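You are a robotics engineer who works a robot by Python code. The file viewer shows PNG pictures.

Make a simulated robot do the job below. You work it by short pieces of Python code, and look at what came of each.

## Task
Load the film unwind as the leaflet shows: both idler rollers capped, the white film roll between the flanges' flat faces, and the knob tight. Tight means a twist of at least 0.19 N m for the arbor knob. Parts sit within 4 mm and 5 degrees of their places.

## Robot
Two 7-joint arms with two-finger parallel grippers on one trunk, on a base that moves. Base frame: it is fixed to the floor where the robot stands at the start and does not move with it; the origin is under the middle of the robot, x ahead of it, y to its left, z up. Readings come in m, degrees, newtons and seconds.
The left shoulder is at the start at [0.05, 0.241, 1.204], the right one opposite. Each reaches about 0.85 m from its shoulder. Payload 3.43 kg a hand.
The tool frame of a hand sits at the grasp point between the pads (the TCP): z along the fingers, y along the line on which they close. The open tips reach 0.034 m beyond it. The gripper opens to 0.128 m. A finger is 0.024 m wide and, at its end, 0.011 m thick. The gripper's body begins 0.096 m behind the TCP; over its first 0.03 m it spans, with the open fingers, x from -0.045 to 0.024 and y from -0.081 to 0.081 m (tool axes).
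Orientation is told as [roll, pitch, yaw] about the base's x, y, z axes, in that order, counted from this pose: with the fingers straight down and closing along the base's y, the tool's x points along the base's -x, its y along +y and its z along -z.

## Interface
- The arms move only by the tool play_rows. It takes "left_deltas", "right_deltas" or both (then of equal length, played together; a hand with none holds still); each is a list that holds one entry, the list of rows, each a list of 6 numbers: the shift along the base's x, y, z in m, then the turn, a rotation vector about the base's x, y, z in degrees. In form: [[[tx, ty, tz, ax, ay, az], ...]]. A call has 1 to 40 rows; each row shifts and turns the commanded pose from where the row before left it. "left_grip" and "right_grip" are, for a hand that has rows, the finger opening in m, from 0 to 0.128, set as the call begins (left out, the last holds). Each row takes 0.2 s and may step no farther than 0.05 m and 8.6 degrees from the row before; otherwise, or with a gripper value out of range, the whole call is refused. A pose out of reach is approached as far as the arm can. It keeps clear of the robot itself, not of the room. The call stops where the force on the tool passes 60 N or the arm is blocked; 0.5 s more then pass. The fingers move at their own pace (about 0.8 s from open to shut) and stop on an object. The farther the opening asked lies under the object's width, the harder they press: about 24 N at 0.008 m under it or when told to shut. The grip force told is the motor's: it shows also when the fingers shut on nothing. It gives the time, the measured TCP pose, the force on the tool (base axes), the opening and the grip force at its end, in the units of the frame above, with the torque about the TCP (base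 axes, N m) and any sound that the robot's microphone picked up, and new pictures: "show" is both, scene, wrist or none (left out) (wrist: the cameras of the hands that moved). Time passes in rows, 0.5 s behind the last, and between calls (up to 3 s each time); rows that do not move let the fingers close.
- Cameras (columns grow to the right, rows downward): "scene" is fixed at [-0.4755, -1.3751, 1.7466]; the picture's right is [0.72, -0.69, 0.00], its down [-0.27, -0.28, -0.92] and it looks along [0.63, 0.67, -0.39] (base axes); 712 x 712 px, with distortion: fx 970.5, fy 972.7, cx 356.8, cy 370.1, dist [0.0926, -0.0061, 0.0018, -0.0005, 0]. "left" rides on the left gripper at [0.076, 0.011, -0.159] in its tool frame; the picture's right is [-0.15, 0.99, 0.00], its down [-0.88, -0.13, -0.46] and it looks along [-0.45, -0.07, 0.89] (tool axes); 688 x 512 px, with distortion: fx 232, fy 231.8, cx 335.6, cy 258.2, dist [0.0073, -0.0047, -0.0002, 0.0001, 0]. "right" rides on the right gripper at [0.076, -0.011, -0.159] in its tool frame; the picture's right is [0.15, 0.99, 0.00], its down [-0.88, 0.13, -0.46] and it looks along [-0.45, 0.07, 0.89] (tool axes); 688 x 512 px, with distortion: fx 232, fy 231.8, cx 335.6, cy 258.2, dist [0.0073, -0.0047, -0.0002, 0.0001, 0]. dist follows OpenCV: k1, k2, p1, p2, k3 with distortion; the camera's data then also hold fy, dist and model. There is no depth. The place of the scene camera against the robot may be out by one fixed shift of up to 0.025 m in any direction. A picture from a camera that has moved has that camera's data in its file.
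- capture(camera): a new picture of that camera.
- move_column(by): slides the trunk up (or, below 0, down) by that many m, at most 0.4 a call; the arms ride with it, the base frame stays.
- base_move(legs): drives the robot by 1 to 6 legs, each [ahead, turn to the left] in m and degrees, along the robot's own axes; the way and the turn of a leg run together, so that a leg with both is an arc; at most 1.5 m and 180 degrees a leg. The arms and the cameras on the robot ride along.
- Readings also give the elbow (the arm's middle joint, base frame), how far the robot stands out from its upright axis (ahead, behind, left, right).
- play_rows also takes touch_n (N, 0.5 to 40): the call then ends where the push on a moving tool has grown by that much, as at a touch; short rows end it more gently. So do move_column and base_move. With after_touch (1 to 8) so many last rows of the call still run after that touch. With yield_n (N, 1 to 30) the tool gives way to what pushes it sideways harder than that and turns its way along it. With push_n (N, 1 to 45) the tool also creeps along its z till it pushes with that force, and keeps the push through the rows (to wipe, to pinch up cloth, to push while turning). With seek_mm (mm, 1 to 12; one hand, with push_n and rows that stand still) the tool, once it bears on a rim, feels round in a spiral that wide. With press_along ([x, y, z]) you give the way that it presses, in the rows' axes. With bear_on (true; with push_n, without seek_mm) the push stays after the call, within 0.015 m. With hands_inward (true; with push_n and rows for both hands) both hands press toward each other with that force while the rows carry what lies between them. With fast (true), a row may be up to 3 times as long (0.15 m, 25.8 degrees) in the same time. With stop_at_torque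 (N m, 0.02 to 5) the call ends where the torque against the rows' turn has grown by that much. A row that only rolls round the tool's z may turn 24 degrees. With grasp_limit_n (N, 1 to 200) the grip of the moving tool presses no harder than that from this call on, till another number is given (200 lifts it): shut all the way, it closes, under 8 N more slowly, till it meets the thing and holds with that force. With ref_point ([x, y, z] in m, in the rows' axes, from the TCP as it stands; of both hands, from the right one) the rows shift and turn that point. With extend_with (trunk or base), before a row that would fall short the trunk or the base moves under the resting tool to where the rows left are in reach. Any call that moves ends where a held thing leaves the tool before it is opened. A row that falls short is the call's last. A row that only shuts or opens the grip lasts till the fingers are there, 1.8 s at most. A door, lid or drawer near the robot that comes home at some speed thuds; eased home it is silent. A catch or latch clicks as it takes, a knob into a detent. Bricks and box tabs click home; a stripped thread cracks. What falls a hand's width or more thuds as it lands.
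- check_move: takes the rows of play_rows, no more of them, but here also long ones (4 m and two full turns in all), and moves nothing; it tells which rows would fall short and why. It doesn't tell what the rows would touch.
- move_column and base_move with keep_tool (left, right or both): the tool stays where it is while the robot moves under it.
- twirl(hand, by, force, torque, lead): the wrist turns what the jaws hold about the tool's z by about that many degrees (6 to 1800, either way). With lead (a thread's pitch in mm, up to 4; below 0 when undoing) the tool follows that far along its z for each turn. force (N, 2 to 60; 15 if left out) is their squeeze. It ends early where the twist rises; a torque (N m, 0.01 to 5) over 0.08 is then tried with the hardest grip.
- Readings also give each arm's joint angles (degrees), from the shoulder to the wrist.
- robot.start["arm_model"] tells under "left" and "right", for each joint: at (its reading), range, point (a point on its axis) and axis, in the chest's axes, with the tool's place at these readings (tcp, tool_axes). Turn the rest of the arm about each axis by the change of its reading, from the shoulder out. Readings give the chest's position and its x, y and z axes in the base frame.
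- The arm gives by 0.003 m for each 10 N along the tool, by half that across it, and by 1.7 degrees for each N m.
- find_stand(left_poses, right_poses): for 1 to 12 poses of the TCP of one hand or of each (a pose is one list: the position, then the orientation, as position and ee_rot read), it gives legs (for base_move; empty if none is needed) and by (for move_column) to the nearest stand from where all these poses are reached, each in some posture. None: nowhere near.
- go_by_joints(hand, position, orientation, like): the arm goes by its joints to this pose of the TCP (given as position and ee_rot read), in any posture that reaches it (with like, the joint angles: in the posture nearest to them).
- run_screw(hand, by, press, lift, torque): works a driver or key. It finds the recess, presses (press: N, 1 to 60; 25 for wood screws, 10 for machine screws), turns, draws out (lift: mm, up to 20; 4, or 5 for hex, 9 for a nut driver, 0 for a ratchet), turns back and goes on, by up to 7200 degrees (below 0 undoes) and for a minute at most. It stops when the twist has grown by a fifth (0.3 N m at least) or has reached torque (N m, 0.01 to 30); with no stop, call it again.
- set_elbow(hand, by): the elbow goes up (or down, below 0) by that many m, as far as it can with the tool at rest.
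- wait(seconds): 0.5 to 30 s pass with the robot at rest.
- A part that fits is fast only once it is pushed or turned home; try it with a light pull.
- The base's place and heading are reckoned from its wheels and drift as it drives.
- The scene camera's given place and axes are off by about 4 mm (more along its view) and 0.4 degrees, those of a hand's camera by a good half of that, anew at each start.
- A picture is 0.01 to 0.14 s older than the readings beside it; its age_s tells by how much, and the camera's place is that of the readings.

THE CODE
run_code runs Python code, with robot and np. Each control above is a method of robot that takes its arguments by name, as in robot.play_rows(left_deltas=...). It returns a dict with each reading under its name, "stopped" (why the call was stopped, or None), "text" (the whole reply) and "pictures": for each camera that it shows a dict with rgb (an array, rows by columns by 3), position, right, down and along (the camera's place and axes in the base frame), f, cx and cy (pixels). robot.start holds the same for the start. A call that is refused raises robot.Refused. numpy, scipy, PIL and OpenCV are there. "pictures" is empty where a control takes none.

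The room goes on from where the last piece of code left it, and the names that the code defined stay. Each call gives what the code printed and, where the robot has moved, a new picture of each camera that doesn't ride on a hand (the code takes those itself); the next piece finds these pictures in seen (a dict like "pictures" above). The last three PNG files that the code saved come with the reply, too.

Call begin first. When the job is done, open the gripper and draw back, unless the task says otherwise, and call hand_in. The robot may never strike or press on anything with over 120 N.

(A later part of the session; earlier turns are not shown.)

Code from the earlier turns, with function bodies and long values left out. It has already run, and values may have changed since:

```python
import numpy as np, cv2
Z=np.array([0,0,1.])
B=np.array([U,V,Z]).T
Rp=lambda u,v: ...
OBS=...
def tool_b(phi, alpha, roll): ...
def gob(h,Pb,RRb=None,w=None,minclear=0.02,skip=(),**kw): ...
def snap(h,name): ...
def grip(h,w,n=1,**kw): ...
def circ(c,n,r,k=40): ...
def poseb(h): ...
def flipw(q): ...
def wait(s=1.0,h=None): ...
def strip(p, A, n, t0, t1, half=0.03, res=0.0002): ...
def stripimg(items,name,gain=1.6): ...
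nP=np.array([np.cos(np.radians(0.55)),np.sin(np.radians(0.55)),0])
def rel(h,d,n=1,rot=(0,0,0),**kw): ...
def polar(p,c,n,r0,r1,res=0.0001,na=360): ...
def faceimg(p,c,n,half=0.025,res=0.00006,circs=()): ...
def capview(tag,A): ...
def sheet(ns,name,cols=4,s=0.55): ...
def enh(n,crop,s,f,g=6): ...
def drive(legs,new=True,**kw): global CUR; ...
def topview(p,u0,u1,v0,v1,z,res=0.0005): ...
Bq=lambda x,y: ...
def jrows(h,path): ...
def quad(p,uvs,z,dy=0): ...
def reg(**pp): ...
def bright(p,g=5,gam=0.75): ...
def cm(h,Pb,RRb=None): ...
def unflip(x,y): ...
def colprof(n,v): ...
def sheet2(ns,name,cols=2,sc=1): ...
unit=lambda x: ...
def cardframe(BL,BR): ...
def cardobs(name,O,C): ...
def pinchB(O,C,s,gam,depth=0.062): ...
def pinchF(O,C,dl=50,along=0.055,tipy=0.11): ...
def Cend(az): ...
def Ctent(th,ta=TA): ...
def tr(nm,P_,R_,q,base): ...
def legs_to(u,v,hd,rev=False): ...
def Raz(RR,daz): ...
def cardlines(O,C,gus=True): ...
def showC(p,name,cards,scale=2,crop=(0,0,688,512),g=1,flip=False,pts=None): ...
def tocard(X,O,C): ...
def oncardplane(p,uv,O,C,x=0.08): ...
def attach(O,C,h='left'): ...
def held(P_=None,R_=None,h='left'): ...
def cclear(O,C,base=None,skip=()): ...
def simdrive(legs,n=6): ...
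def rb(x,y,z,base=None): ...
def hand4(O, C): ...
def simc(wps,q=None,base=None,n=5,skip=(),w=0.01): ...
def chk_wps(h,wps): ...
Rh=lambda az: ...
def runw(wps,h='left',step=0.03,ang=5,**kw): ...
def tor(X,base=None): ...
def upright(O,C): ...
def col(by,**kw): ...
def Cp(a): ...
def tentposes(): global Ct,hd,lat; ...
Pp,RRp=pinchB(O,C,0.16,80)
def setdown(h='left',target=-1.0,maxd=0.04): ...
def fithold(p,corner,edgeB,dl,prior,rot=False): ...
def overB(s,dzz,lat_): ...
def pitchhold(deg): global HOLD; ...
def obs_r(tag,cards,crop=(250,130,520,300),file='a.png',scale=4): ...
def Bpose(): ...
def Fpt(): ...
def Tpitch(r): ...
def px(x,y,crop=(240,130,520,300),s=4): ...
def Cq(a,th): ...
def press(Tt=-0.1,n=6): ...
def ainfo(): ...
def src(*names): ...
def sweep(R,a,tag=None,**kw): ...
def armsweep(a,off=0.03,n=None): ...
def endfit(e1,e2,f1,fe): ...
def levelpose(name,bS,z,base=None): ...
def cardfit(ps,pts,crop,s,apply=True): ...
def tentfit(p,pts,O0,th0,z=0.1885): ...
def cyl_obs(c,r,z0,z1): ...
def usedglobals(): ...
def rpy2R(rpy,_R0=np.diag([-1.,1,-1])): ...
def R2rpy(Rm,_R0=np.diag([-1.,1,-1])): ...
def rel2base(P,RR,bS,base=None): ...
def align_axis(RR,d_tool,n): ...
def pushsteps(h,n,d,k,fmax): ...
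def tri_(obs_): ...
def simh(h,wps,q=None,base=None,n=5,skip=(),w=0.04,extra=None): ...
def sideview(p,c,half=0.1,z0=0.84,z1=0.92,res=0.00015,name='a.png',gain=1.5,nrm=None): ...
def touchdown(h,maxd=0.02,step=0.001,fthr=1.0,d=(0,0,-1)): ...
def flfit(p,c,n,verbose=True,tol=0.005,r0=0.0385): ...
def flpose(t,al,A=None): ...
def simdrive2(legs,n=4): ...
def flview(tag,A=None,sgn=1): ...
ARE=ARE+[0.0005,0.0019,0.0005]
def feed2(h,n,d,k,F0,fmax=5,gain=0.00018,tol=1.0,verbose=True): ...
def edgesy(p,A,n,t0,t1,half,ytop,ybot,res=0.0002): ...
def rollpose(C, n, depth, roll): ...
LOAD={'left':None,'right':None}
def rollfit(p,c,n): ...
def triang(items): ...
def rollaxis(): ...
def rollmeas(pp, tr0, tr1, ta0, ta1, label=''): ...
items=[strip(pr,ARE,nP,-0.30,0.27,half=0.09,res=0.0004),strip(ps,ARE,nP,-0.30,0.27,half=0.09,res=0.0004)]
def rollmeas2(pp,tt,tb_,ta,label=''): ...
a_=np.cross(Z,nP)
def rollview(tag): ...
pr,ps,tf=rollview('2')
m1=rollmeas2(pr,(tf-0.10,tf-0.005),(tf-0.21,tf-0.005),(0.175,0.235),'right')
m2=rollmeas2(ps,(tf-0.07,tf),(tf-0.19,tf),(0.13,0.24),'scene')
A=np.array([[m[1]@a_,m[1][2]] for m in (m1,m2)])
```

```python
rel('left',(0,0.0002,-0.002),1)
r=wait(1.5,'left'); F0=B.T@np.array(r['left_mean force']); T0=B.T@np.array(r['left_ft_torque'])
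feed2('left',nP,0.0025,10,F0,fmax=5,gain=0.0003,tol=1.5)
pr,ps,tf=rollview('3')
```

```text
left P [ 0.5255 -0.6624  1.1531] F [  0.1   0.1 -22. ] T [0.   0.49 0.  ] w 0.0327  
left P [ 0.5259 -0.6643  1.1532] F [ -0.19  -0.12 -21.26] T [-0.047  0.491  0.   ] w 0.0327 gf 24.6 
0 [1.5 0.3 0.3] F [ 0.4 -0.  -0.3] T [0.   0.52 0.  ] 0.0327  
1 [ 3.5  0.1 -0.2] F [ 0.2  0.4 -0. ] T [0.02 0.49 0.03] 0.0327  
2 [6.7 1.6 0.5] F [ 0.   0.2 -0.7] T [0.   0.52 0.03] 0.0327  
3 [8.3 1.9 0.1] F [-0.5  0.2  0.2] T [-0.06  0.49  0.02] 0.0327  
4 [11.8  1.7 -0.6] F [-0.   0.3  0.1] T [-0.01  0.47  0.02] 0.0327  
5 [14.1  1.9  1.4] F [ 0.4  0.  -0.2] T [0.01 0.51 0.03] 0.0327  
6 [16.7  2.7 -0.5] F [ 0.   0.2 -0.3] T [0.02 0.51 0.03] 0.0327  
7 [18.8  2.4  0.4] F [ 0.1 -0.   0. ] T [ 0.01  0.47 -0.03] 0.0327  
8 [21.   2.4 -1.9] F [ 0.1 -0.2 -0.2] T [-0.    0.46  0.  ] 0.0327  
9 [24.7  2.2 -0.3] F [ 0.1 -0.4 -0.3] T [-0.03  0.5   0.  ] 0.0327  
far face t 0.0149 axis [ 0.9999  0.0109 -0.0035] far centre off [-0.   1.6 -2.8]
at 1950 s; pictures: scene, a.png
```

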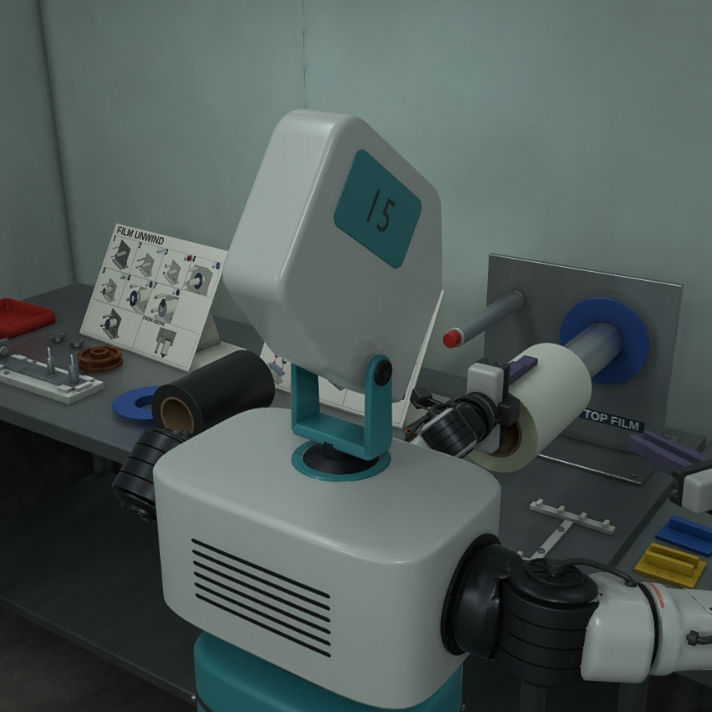

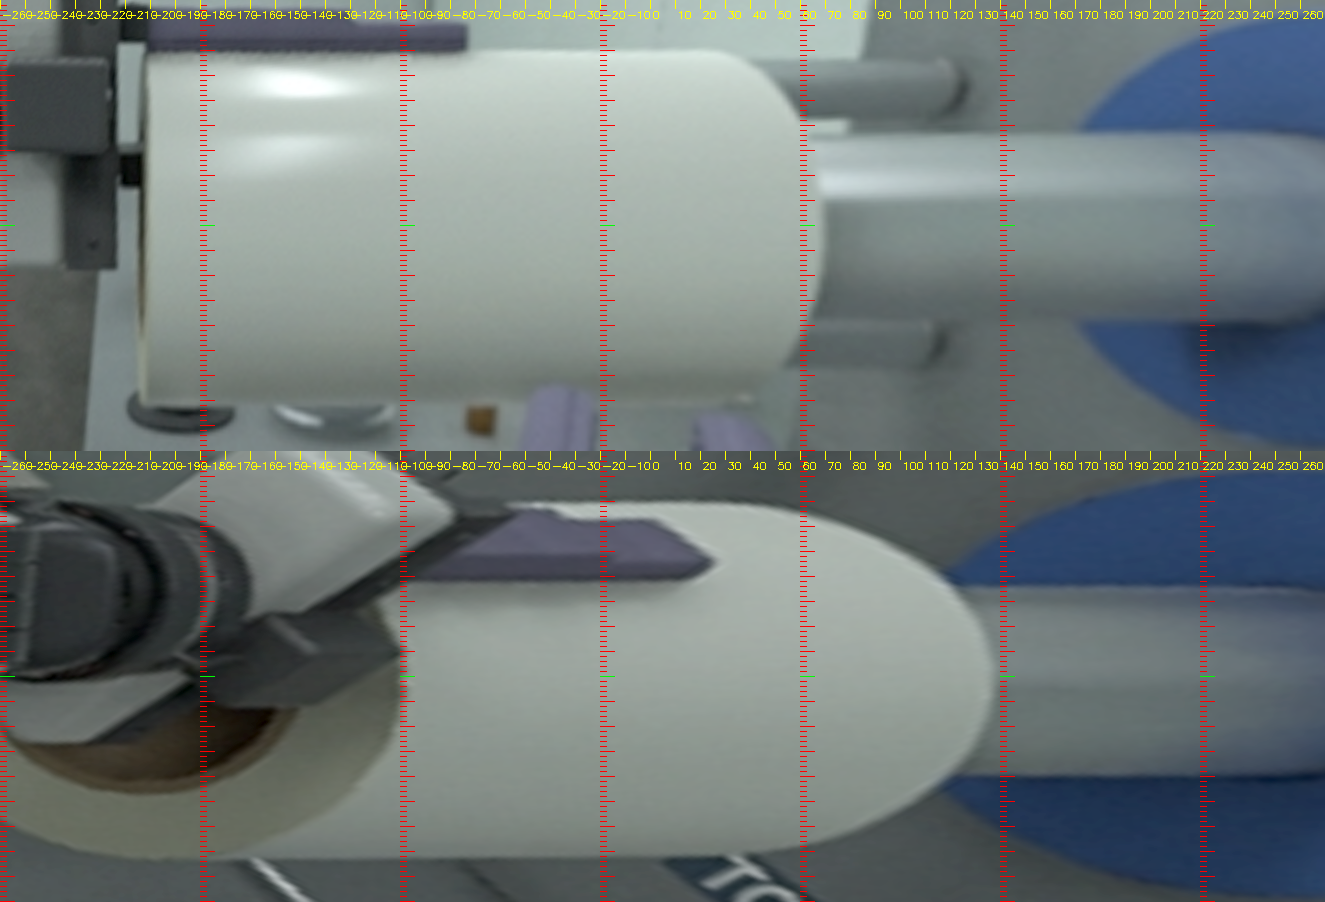

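```python
ok=feed2('left',nP,0.01,7,F0,fmax=6,gain=0.0003,tol=1.5)
if ok: ok=feed2('left',nP,0.003,3,F0,fmax=5,gain=0.0003,tol=1.5)
pr,ps,tf=rollview('4')
```

```text
0 [10.5 -0.   0. ] F [ 0.5 -0.3  0.1] T [-0.03  0.45 -0.05] 0.0327  
1 [19.6 -0.3 -0.6] F [ 0.  -0.1  0.1] T [-0.05  0.5  -0.03] 0.0327  
2 [29.1 -0.4 -0.4] F [ 0.4 -0.1 -0.3] T [-0.03  0.48  0.01] 0.0327  
3 [41.5 -0.1  0.3] F [ 0.1 -0.5  0.8] T [-0.04  0.41 -0.08] 0.0327  
4 [49.8  0.9 -1. ] F [-0.1 -0.9  0.4] T [-0.04  0.44 -0.09] 0.0327  
5 [60.2 -0.2 -0.4] F [ 0.1  0.1 -0.2] T [-0.01  0.51  0.02] 0.0327  
6 [70.1 -0.7 -0.6] F [ 0.2  0.5 -0.2] T [0.02 0.5  0.01] 0.0327  
0 [3.1 0.7 1.1] F [-0.2 -0.1 -0.2] T [-0.    0.51  0.  ] 0.0327  
1 [6.4 0.1 1.9] F [ 0.5  0.7 -0.6] T [0.04 0.52 0.02] 0.0327  
2 [10.2  0.4  0.9] F [0.2 0.6 0. ] T [0.03 0.52 0.02] 0.0327  
far face t 0.0952 axis [ 0.9999  0.0161 -0.0052] far centre off [-0.   1.3 -2.7]
at 1966 s; pictures: scene, a.png
```

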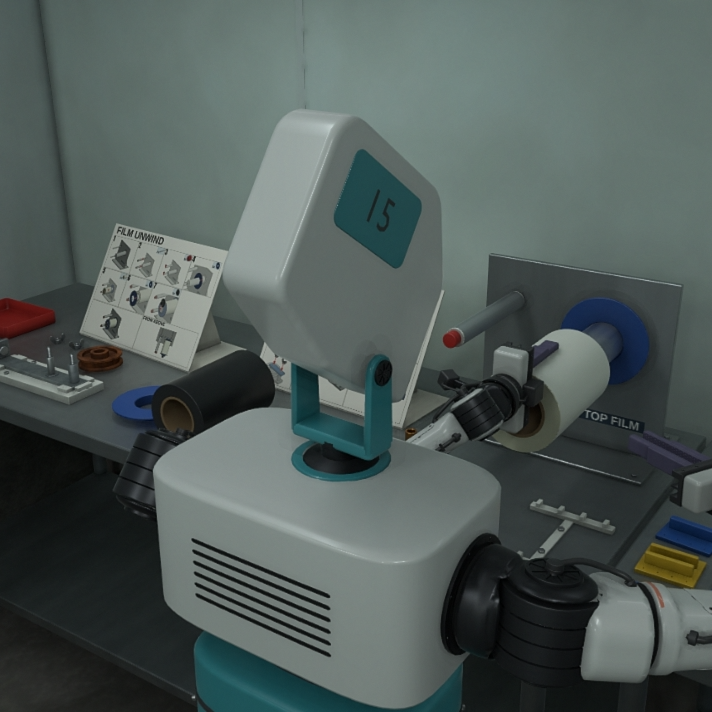

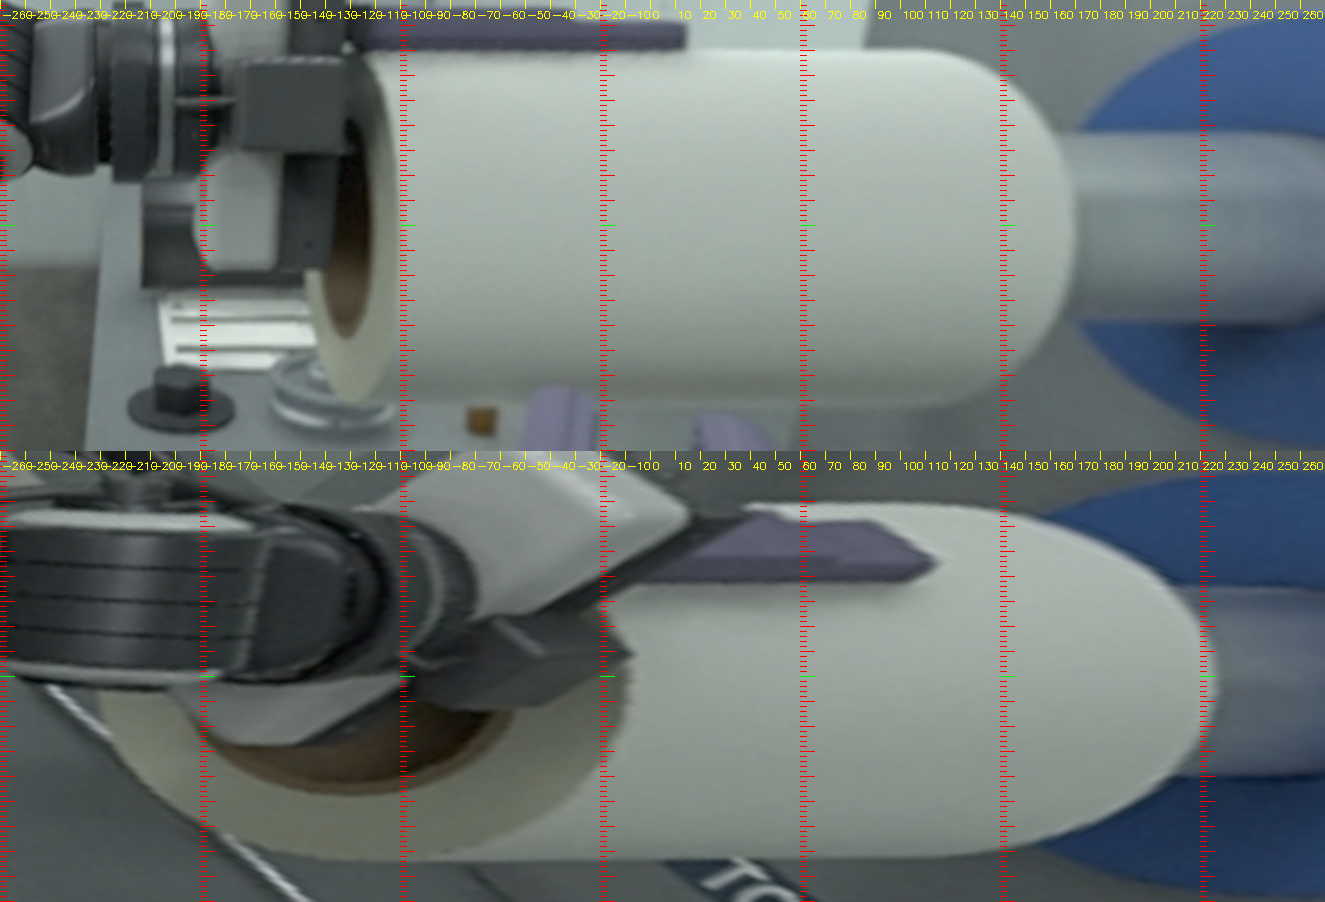

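```python
for i in range(10):
    rel('left',(0,0,-0.002),2); r=wait(0.5,'left'); F=B.T@np.array(r['left_mean force'])
    if F[2]>-4: break
print(rollaxis())
```

```text
left P [ 0.6304 -0.6626  1.1519] F [ -0.4   1.7 -20.6] T [0.13 0.42 0.09] w 0.0327  
left P [ 0.6304 -0.6627  1.1518] F [ -0.02   1.68 -19.62] T [0.11  0.416 0.07 ] w 0.0327 gf 24.2 
left P [ 0.6299 -0.6625  1.1516] F [  0.7   0.1 -19.1] T [0.01 0.29 0.04] w 0.0327  
left P [ 0.6292 -0.662   1.1522] F [  1.12   1.15 -18.23] T [0.023 0.343 0.   ] w 0.0327 gf 23.4 
left P [ 0.6292 -0.6621  1.1521] F [  1.1   1.1 -15.8] T [0.05 0.26 0.06] w 0.0327  
left P [ 0.6292 -0.6621  1.152 ] F [  1.07   2.43 -16.05] T [0.045 0.256 0.1  ] w 0.0327 gf 23.8 
left P [ 0.6301 -0.6622  1.1507] F [  2.2   1.7 -14.3] T [ 0.08  0.38 -0.04] w 0.0327  
left P [ 0.6299 -0.6623  1.1506] F [  2.24   1.82 -14.12] T [0.126 0.157 0.06 ] w 0.0327 gf 24.5 
left P [ 0.6299 -0.6623  1.1504] F [ 1.9  4.1 -9.7] T [0.13 0.11 0.13] w 0.0327  
left P [ 0.6298 -0.6623  1.1505] F [  1.09   2.46 -10.51] T [0.177 0.064 0.06 ] w 0.0327 gf 23.7 
left P [ 0.6299 -0.6622  1.1503] F [ 1.7  3.  -7.7] T [ 0.16 -0.08  0.17] w 0.0327  
left P [ 0.6298 -0.6621  1.1503] F [ 2.13  3.87 -6.81] T [ 0.138 -0.071  0.16 ] w 0.0327 gf 23.7 
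left P [ 0.6297 -0.662   1.1503] F [ 1.9  2.7 -8.2] T [ 0.15 -0.02  0.05] w 0.0327  
left P [ 0.6296 -0.6618  1.1502] F [ 2.28  3.56 -5.4 ] T [ 0.265 -0.241  0.16 ] w 0.0327 gf 23.5 
left P [ 0.6295 -0.6617  1.15  ] F [ 4.3  5.  -1.1] T [ 0.21 -0.16  0.12] w 0.0327  
left P [ 0.6294 -0.6617  1.1501] F [ 3.21  3.87 -1.39] T [ 0.113 -0.188  0.15 ] w 0.0327 gf 24.3 
(array([ 0.5436, -0.6615,  1.0949]), array([0.9997, 0.007 , 0.0227]))
at 1974 s; pictures: scene
```

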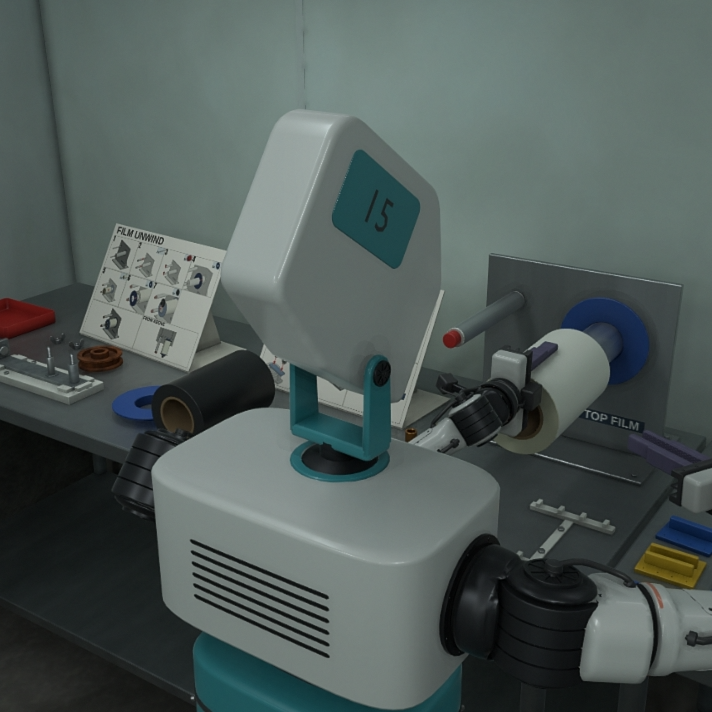

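```python
rel('left',(0.001,0.0015,0),1); wait(0.5,'left')
grip('left',0.05,3); wait(1,'left')
pr,ps,tf=rollview('5')
```

```text
left P [ 0.6294 -0.6617  1.1501] F [-2.2  2.5 -3.9] T [ 0.23 -0.08  0.09] w 0.0327  
left P [ 0.6294 -0.6616  1.1502] F [ 0.83  2.86 -0.94] T [ 0.184 -0.142  0.1  ] w 0.0326 gf 24.9 
left p [0.7483, -0.4885, 1.1442] rot [90.5, 0.4, -76.9] F [-0.2, -0.1, -1.1] T [0.0, 0.01, -0.01] w 0.0496 gf 0.0 J [48.7, 1.9, -37.6, 82.4, -31.1, -51.3, -38.7]
  | left joints allow a turn about the tool's z of: [220.0, -70.0] | stops so far: 2
left P [ 0.6317 -0.6613  1.1446] F [-0.4  -0.02  0.04] T [-0.01   0.002  0.   ] w 0.0496 gf 0.1 
far face t 0.0967 axis [0.9998 0.016  0.0087] far centre off [-0.   2.4 -9.4]
at 1978 s; pictures: scene, a.png
```

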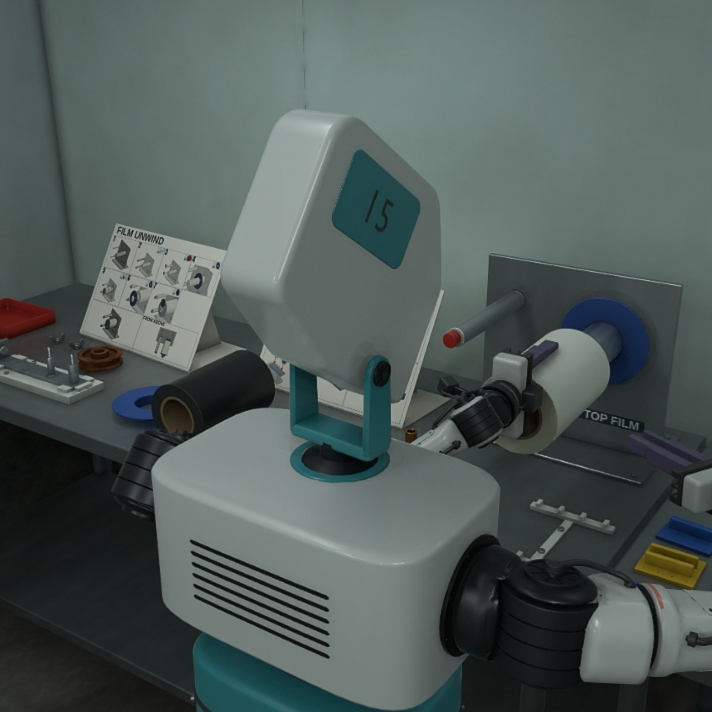

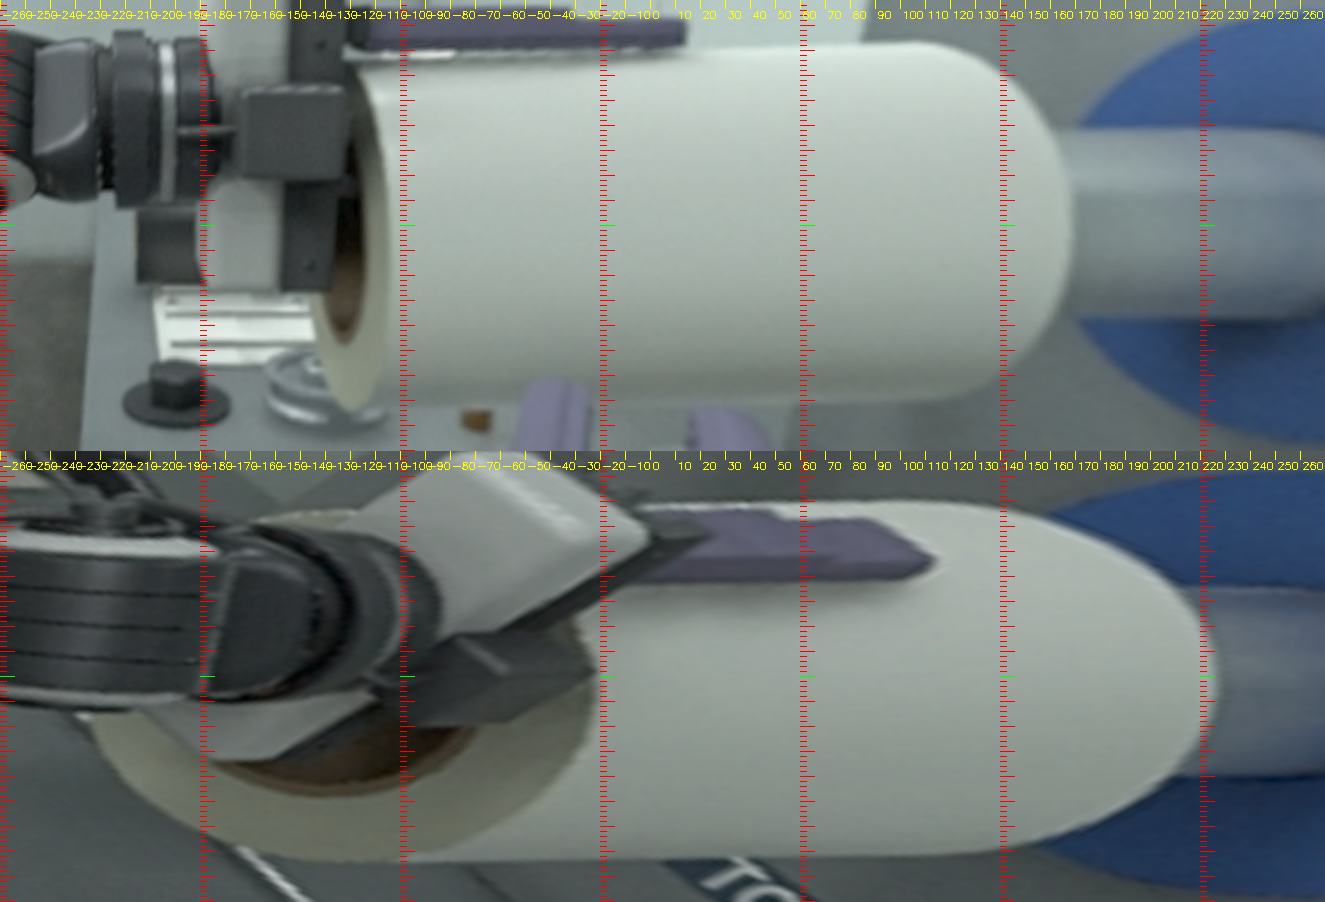

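```python
rel('left',(0,-0.001,0.0035),1)
r=rel('left',-nP*0.14+np.array([0,0,-0.001]),14,touch_n=3)
assert not r.get('stopped')
LOAD['left']=None
Rp=tool_b(0.55,90,-90)
Pp=ARE+nP*(-0.125-0.015-0.034)+np.array([0,0.001,-0.004])
grip('left',0.092)
gob('left',Pp,Rp,quiet=True,step=0.02)
wait(0.5,'left')
pr,ps,tf=rollview('6')
```

```text
left P [ 0.6311 -0.6614  1.1421] F [0.2 1.3 3.6] T [ 0.02 -0.08  0.  ] w 0.0506  
left p [0.7442, -0.491, 1.1416] rot [90.7, 0.4, -77.0] F [-0.5, -0.5, 2.3] T [-0.01, -0.08, 0.01] w 0.0505 gf 1.0 J [48.1, 1.9, -37.7, 83.1, -31.6, -51.5, -38.6]
STOPPED stopped in row 2 (left hand): the force on the tool changed by as much as was asked; the commanded pose now lies on the row's line, as far along as the tool got
  | left joints allow a turn about the tool's z of: [220.0, -70.0] | stops so far: 2 | stopped in row 2 (left hand): the force on the tool changed by as much as was asked; the commanded pose now lies on the row's line, as far along as the tool got
left P [ 0.6272 -0.663   1.1416] F [-0.6 -0.4  2.3] T [-0.03 -0.08  0.01] w 0.0505  stopped in row 2 (left hand): the force on the tool changed by as much as was asked; the commanded pose now lies on the row's line, as far along as the tool got
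Traceback (most recent call last):
  File "code395", line 3, in <module>
    assert not r.get('stopped')
           ^^^^^^^^^^^^^^^^^^^^
AssertionError
at 1980 s; pictures: scene
```

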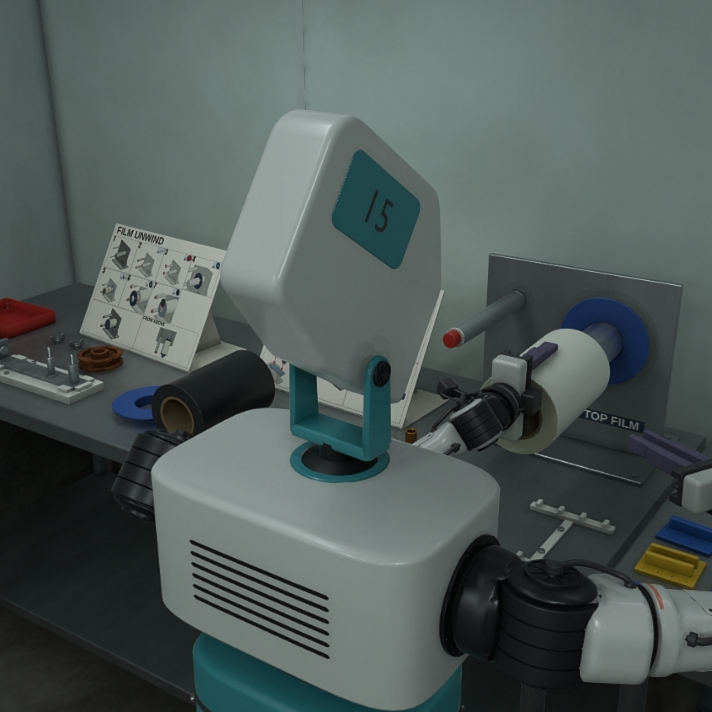

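```python
for i in range(4):
    dz=1.149-poseb('left')[0][2]
    if abs(dz)<0.0015: break
    rel('left',(0,0,np.clip(dz,-0.005,0.005)),2); wait(0.5,'left')
r=rel('left',-nP*0.05,5,touch_n=3)
wait(0.5,'left')
pr,ps,tf=rollview('6')
```

```text
left P [ 0.6293 -0.6627  1.1444] F [-1.2 -0.3  0. ] T [-0.03 -0.03  0.03] w 0.0501  
left P [ 0.6292 -0.6629  1.1449] F [-0.46 -0.2  -0.12] T [ 0.017 -0.014 -0.01 ] w 0.0501 gf 0.1 
left P [ 0.6273 -0.6619  1.1492] F [ 0.3 -0.1  0.4] T [0.   0.02 0.  ] w 0.0501  
left P [ 0.6272 -0.6619  1.1493] F [ 0.15  0.01 -0.18] T [-0.024 -0.015  0.   ] w 0.0501 gf 0.1 
left P [ 0.5782 -0.6634  1.1485] F [-0.8  0.8 -0.1] T [-0.02  0.    0.  ] w 0.0501  
left P [ 0.5785 -0.6636  1.1486] F [ 0.47 -0.18  0.05] T [ 0.03   0.045 -0.03 ] w 0.0501 gf 0.0 
far face t 0.0435 axis [0.9998 0.016  0.0087] far centre off [-0.   0.6 -5.4]
at 1985 s; pictures: scene, a.png
```

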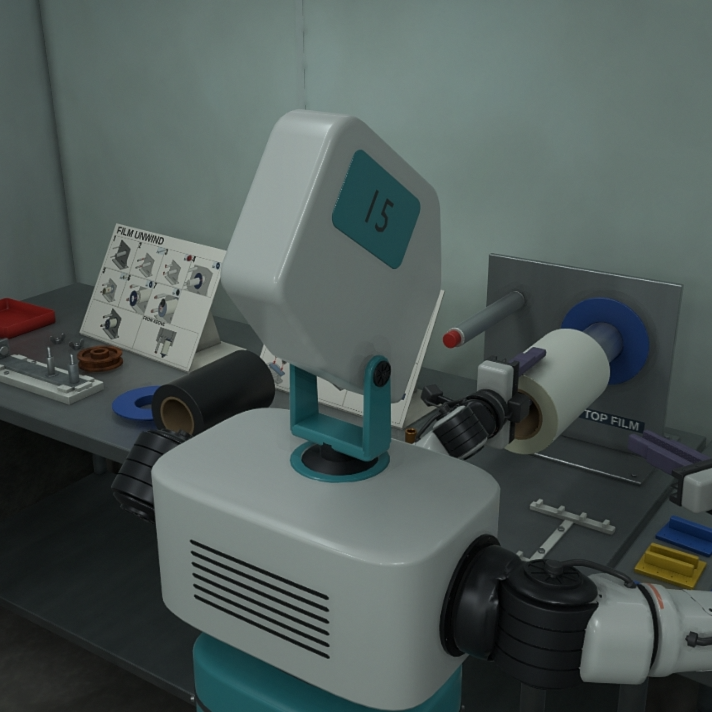

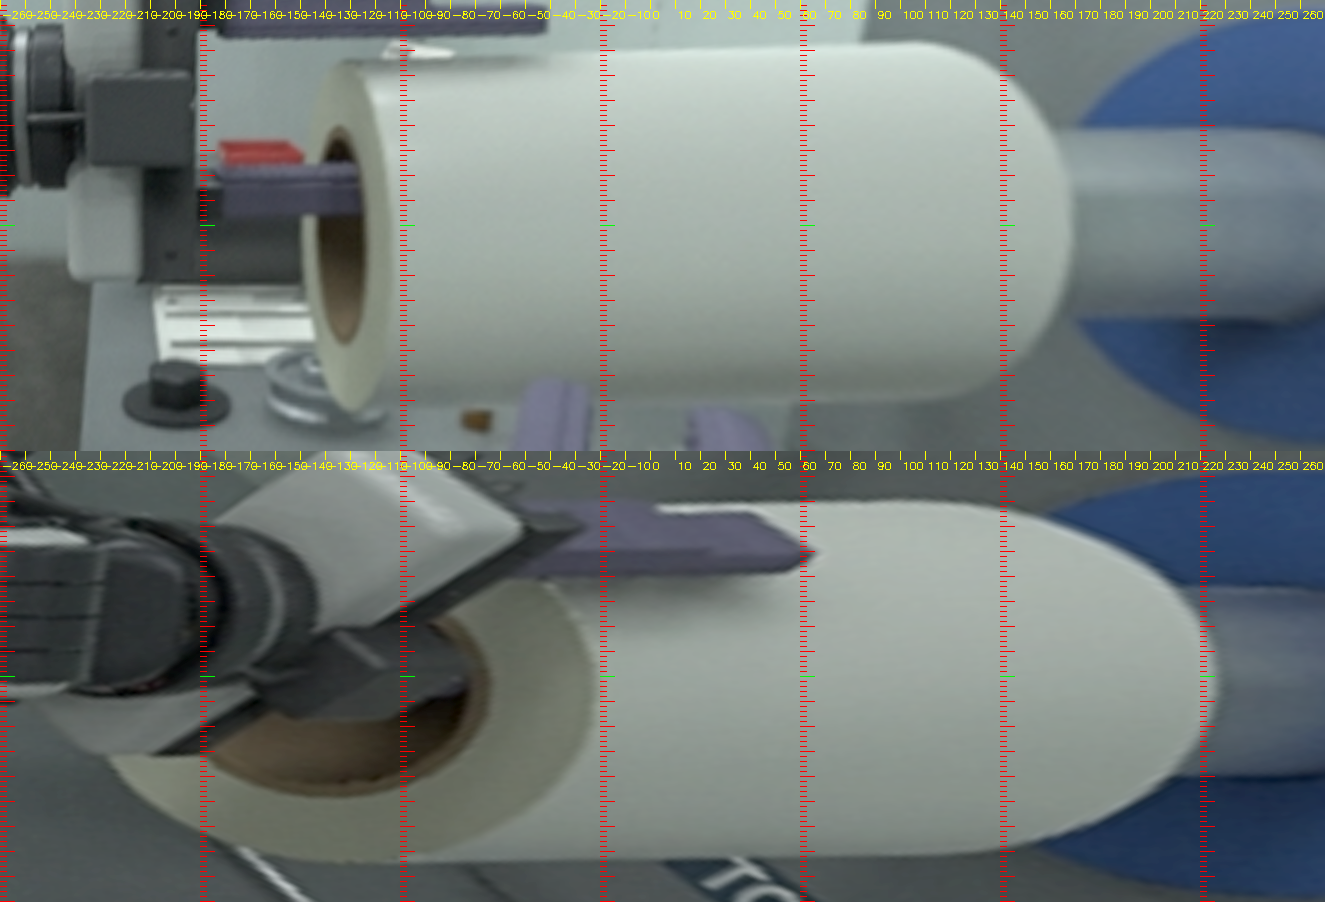

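```python
r=rel('left',-nP*0.086,9,touch_n=3)
assert not r.get('stopped')
LOAD['left']=None
Rp=tool_b(0.55,90,-90)
Pp=ARE+nP*(-0.127-0.015-0.034)+np.array([0,0.001,-0.004])
gob('left',Pp,Rp,quiet=True,step=0.02)
grip('left',0.092)
wait(0.5,'left')
pr,ps,tf=rollview('7')
```

```text
left P [ 0.4922 -0.6638  1.149 ] F [ 0.3 -0.1  0.2] T [ 0.01 -0.    0.  ] w 0.0501  
plan: worst (0.123, 'arbor', 'tip', 0.25) err 0.0 0.0   [ 29.   8. -44. 113. -39. -64. -40.] elb [ 0.1103 -0.4559  0.939 ] [('arbor', 0.125, 'tip'), ('table', 0.168, 'body'), ('pinL', 0.22, 'tip')]
   [ 29.   8. -44. 113. -39. -64. -40.] elb [ 0.11   -0.4554  0.9389] [('arbor', 0.125, 'tip'), ('table', 0.168, 'body'), ('pinL', 0.219, 'tip')]
left p [0.613, -0.5188, 1.097] rot [90.0, 0.1, -77.5] F [0.3, -0.4, 0.3] T [0.0, -0.02, 0.01] w 0.0919 gf 0.1 J [28.7, 7.9, -43.6, 112.6, -39.0, -63.9, -40.2]
  | left joints allow a turn about the tool's z of: [230.0, -50.0] | stops so far: 2
left P [ 0.4931 -0.6625  1.097 ] F [-0.04  0.24 -0.36] T [-0.008  0.012 -0.02 ] w 0.0919 gf 0.0 
far face t -0.0424 axis [ 1.      0.0056 -0.    ] far centre off [ -0.    0.9 -58.2]
at 1992 s; pictures: scene, a.png
```

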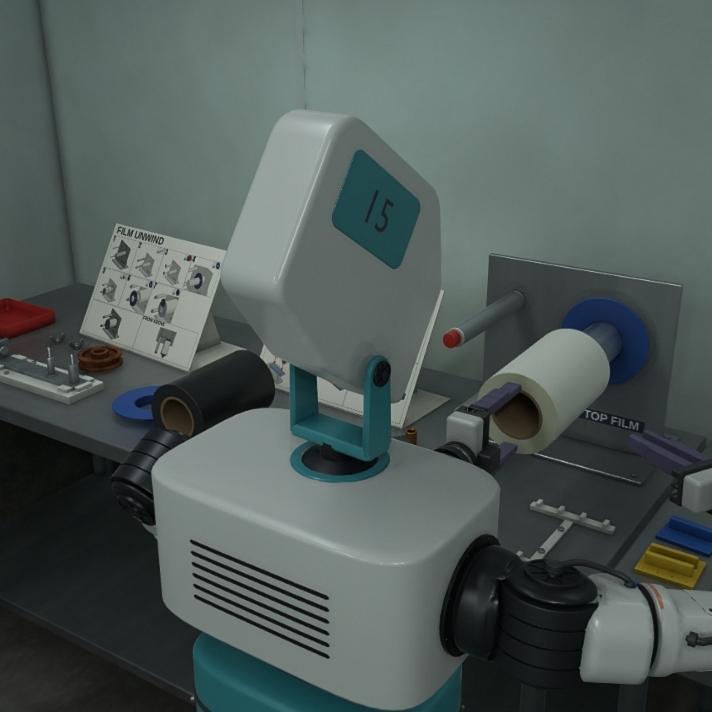

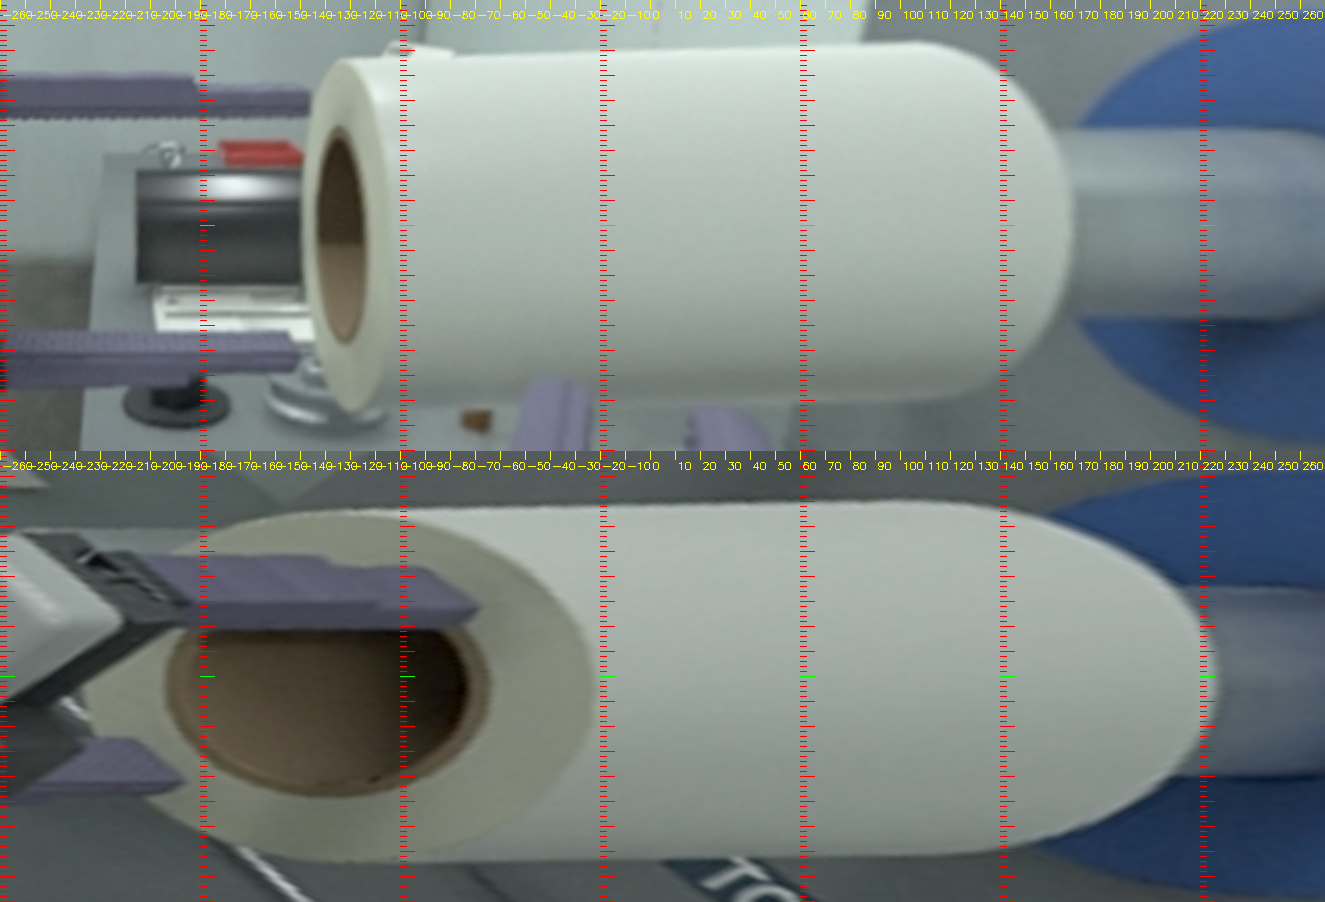

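```python
r=wait(0.5,'left'); F0=np.zeros(3)
ok=feed2('left',nP,0.004,6,F0,fmax=22,gain=0.0003,tol=1.5)
if ok: ok=feed2('left',nP+np.array([0,0,0.05]),0.01,5,F0,fmax=22,gain=0.0003,tol=2)
pr,ps,tf=rollview('8')
```

```text
left P [ 0.4931 -0.6625  1.097 ] F [ 0.13 -0.05  0.36] T [-0.002 -0.01   0.   ] w 0.0919 gf 0.1 
0 [ 4.4 -0.   0.5] F [0.3 0.2 0.2] T [0.03 0.01 0.01] 0.0919  
1 [ 7.6 -0.4  2.8] F [ 0.2 -0.2  0.1] T [0.   0.   0.03] 0.0919  
2 [11.4 -1.3  0. ] F [0.1 0.5 0.2] T [-0.01  0.02  0.  ] 0.0919  
3 [15.5 -1.2  1.6] F [-1.3 -0.2 -0.2] T [ 0.02 -0.06 -0.04] 0.0919  
4 [17.2 -0.1  0.7] F [-7.2 -0.6 -2.3] T [ 0.06 -0.35 -0.1 ] 0.0916  
5 [21.7 -1.4  2.8] F [-4.8 -0.7 -1.5] T [ 0.08 -0.26 -0.07] 0.0917  
0 [10.6 -0.   0. ] F [-6.5 -0.7  0.3] T [ 0.06 -0.44 -0.04] 0.0921  
1 [19.7 -0.5  0.3] F [-6.3 -0.2  0.6] T [ 0.07 -0.23  0.  ] 0.0921  
2 [29.8 -0.5 -0.8] F [-6.8  0.5  0.4] T [ 0.1  -0.02  0.01] 0.0921  
3 [38.1  0.2  1.4] F [-6.9 -0.2  0.7] T [ 0.07  0.09 -0.07] 0.0914  
4 [49.9  0.1  1.6] F [-7.1  1.2  0.9] T [ 0.02  0.1  -0.03] 0.0914  
far face t 0.0295 axis [1.     0.0056 0.0017] far centre off [  0.   -0.9 -53.7]
at 2008 s; pictures: scene, a.png
```

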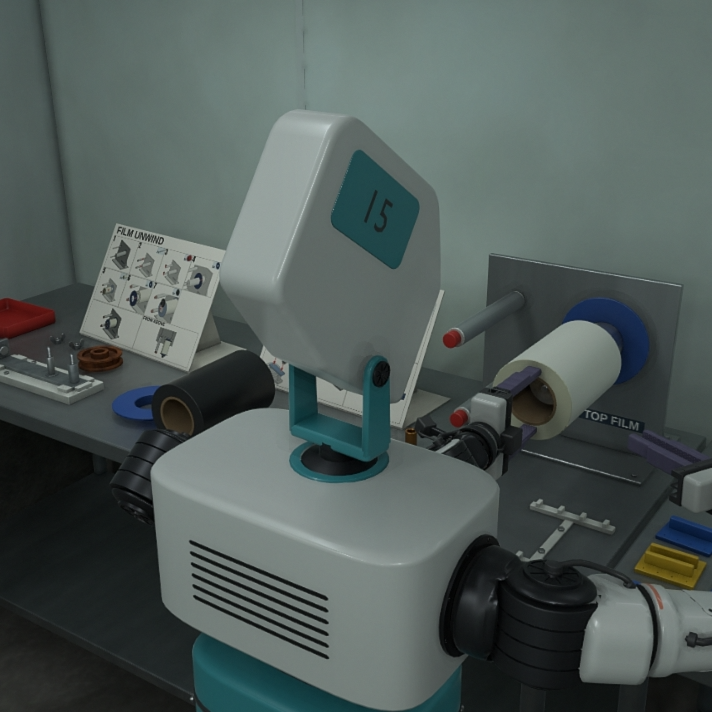

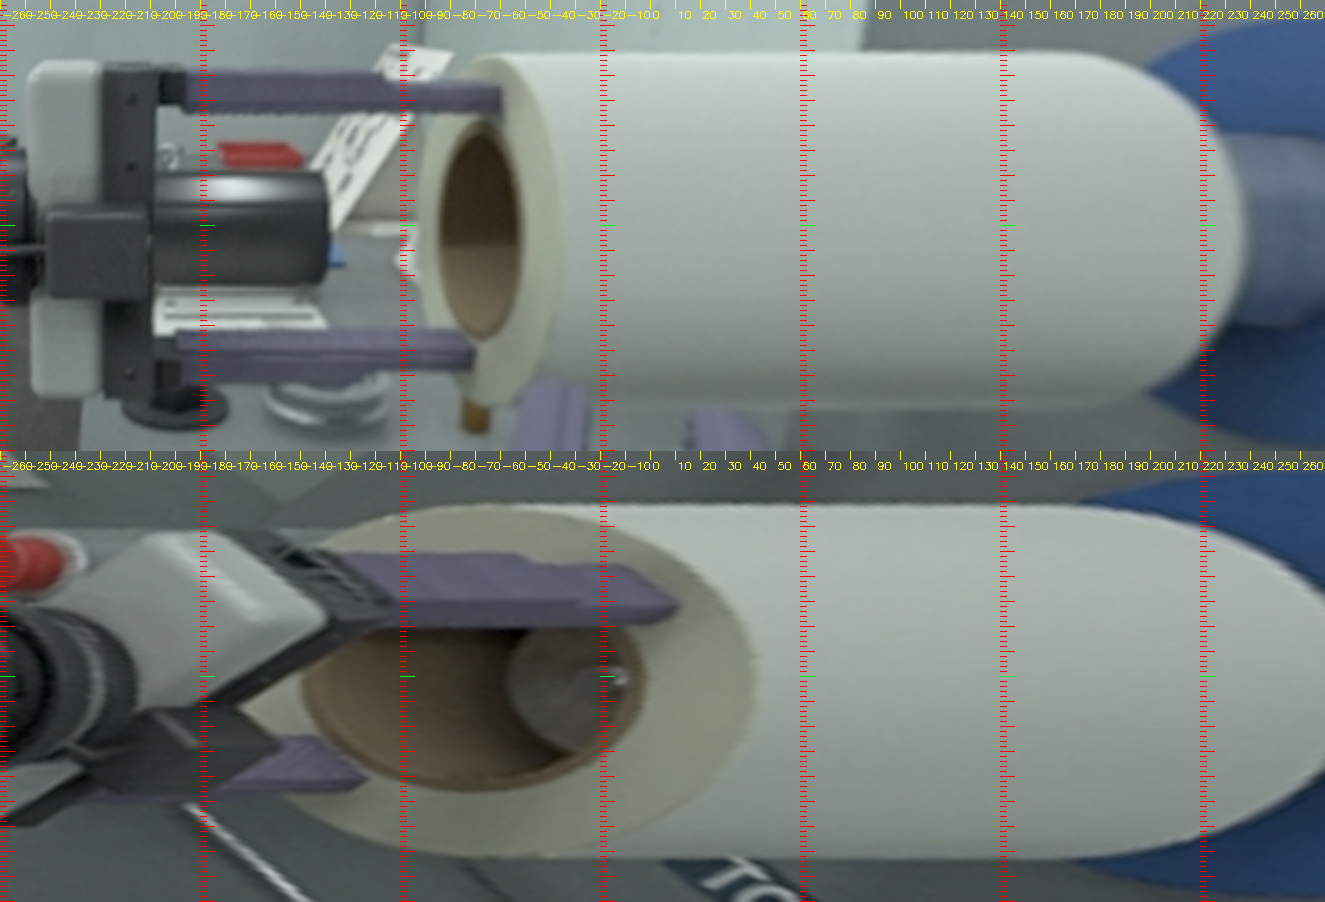

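```python
ok=feed2('left',nP,0.01,8,F0,fmax=12,gain=0.0003,tol=2)
if ok: ok=feed2('left',nP,0.0025,12,F0,fmax=14,gain=0.0003,tol=2)
print('tip t',(poseb('left')[0]-ARE)@nP+0.034)
pr,ps,tf=rollview('9')
```

```text
0 [ 9.8  0.1 -0.1] F [-5.3  0.7 -0.9] T [ 0.05  0.1  -0.05] 0.0918  
1 [19.9  0.4  0.6] F [-7.2  1.4 -0.2] T [ 0.09  0.09 -0.06] 0.0919  
2 [30.8 -0.3  0.1] F [-6.8  0.5  1. ] T [ 0.03  0.08 -0.04] 0.0919  
3 [41.8 -0.3 -0.6] F [-6.1  0.1 -0.6] T [ 0.02  0.06 -0.09] 0.0919  
4 [51.6 -0.1 -0.6] F [-5.6  0.3 -0.2] T [ 0.01  0.06 -0.06] 0.0919  
5 [61.7  0.7  0.2] F [-7.   0.1  0.7] T [ 0.02  0.12 -0.1 ] 0.0918  
6 [71.7 -0.3  0.6] F [-4.3  0.  -0.2] T [ 0.02  0.05 -0.06] 0.0919  
7 [81.4 -0.7  0.8] F [-7.2  1.1  0.4] T [0.01 0.15 0.  ] 0.0919  
0 [ 3.1 -0.6 -0.9] F [-4.8  0.2  0.5] T [ 0.06  0.11 -0.07] 0.0919  
1 [ 5.7  1.  -1. ] F [-5.9  0.4 -0.2] T [ 0.04  0.08 -0.07] 0.0919  
2 [ 8.5  0.3 -0.6] F [-6.9  0.5 -0. ] T [ 0.05  0.11 -0.08] 0.0917  
3 [10.5 -0.1 -0.8] F [-5.5  0.4  0.8] T [ 0.01  0.07 -0.05] 0.0916  
4 [11.3  0.6 -0.4] F [-7.  -0.3  0.7] T [ 0.02  0.17 -0.04] 0.0917  
5 [13.2  0.4 -0.6] F [-9.   0.  -1.2] T [ 0.01  0.08 -0.1 ] 0.092  
6 [13.2  0.4 -0.6] F [-15.9   1.6  -0.7] T [ 0.    0.14 -0.13] 0.092  
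tip t 0.024942541443949036
far face t 0.1239 axis [1.     0.0021 0.    ] far centre off [  0.   -2.6 -53.7]
at 2028 s; pictures: scene, a.png
```

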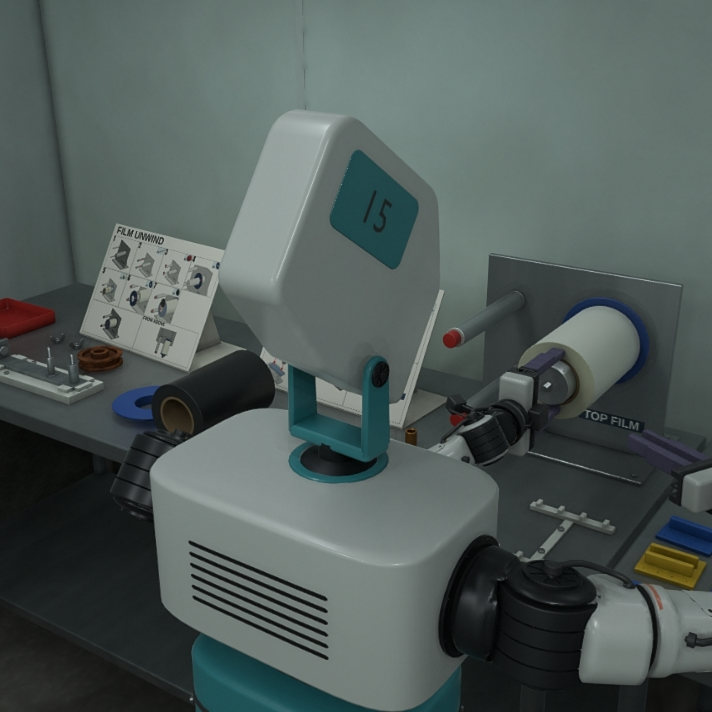

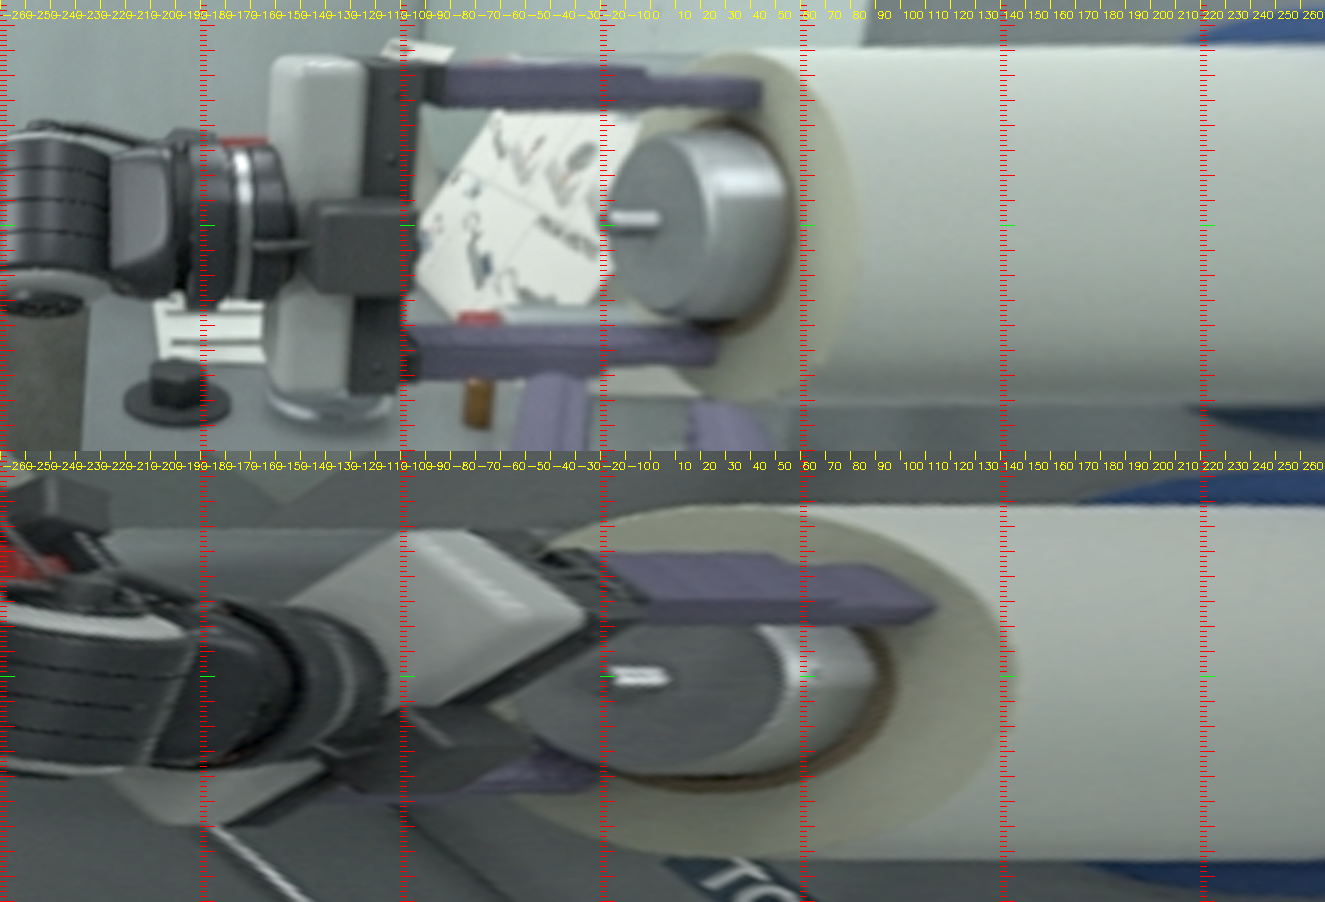

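```python
r=rel('left',-nP*0.02,5)
r=rel('left',-nP*0.13,7)
wait(0.5,'left')
OBS['roll']=cyl_obs(ARE+nP*0.024,ARE+nP*0.245,0.071) if False else None
OBS.pop('roll')
print(list(OBS))
p=snap('left','wr9')
pts=np.vstack([circ(ARE,nP,0.0375,36),circ(ARE+nP*0.0244,nP,0.0705,48),circ(ARE+nP*0.2444,nP,0.085,48)])
showC(p,'a.png',[],scale=2,pts=pts)
print(robot.start['arm_model']['right']['range'],robot.start['arm_model']['left']['range'])
```

```text
left P [ 0.6457 -0.6637  1.1007] F [ 0.5 -0.   0.5] T [ 0.04  0.03 -0.06] w 0.0918  
left P [ 0.5156 -0.6643  1.1002] F [-0.1  0.7 -0.2] T [ 0.02  0.03 -0.02] w 0.0918  
left P [ 0.5159 -0.6644  1.1005] F [-0.3   0.13  0.41] T [-0.021  0.045  0.02 ] w 0.0918 gf 0.0 
['wall', 'table', 'plate', 'standbase', 'standgus', 'pinU', 'pinL', 'arbor', 'black', 'bush', 'pulley', 'knob', 'shelf', 'floor', 'cut', 'lwall', 'tray', 'strap', 'leg', 'RB', 'RF', 'FB', 'FF', 'flL', 'flI']
[[-66.0, 170.0], [-23.0, 147.0], [-147.0, 147.0], [2.0, 144.0], [-164.0, 164.0], [-115.0, 115.0], [-172.0, 172.0]] [[-66.0, 170.0], [-23.0, 147.0], [-147.0, 147.0], [2.0, 144.0], [-164.0, 164.0], [-115.0, 115.0], [-172.0, 172.0]]
at 2031 s; pictures: scene, a.png
```

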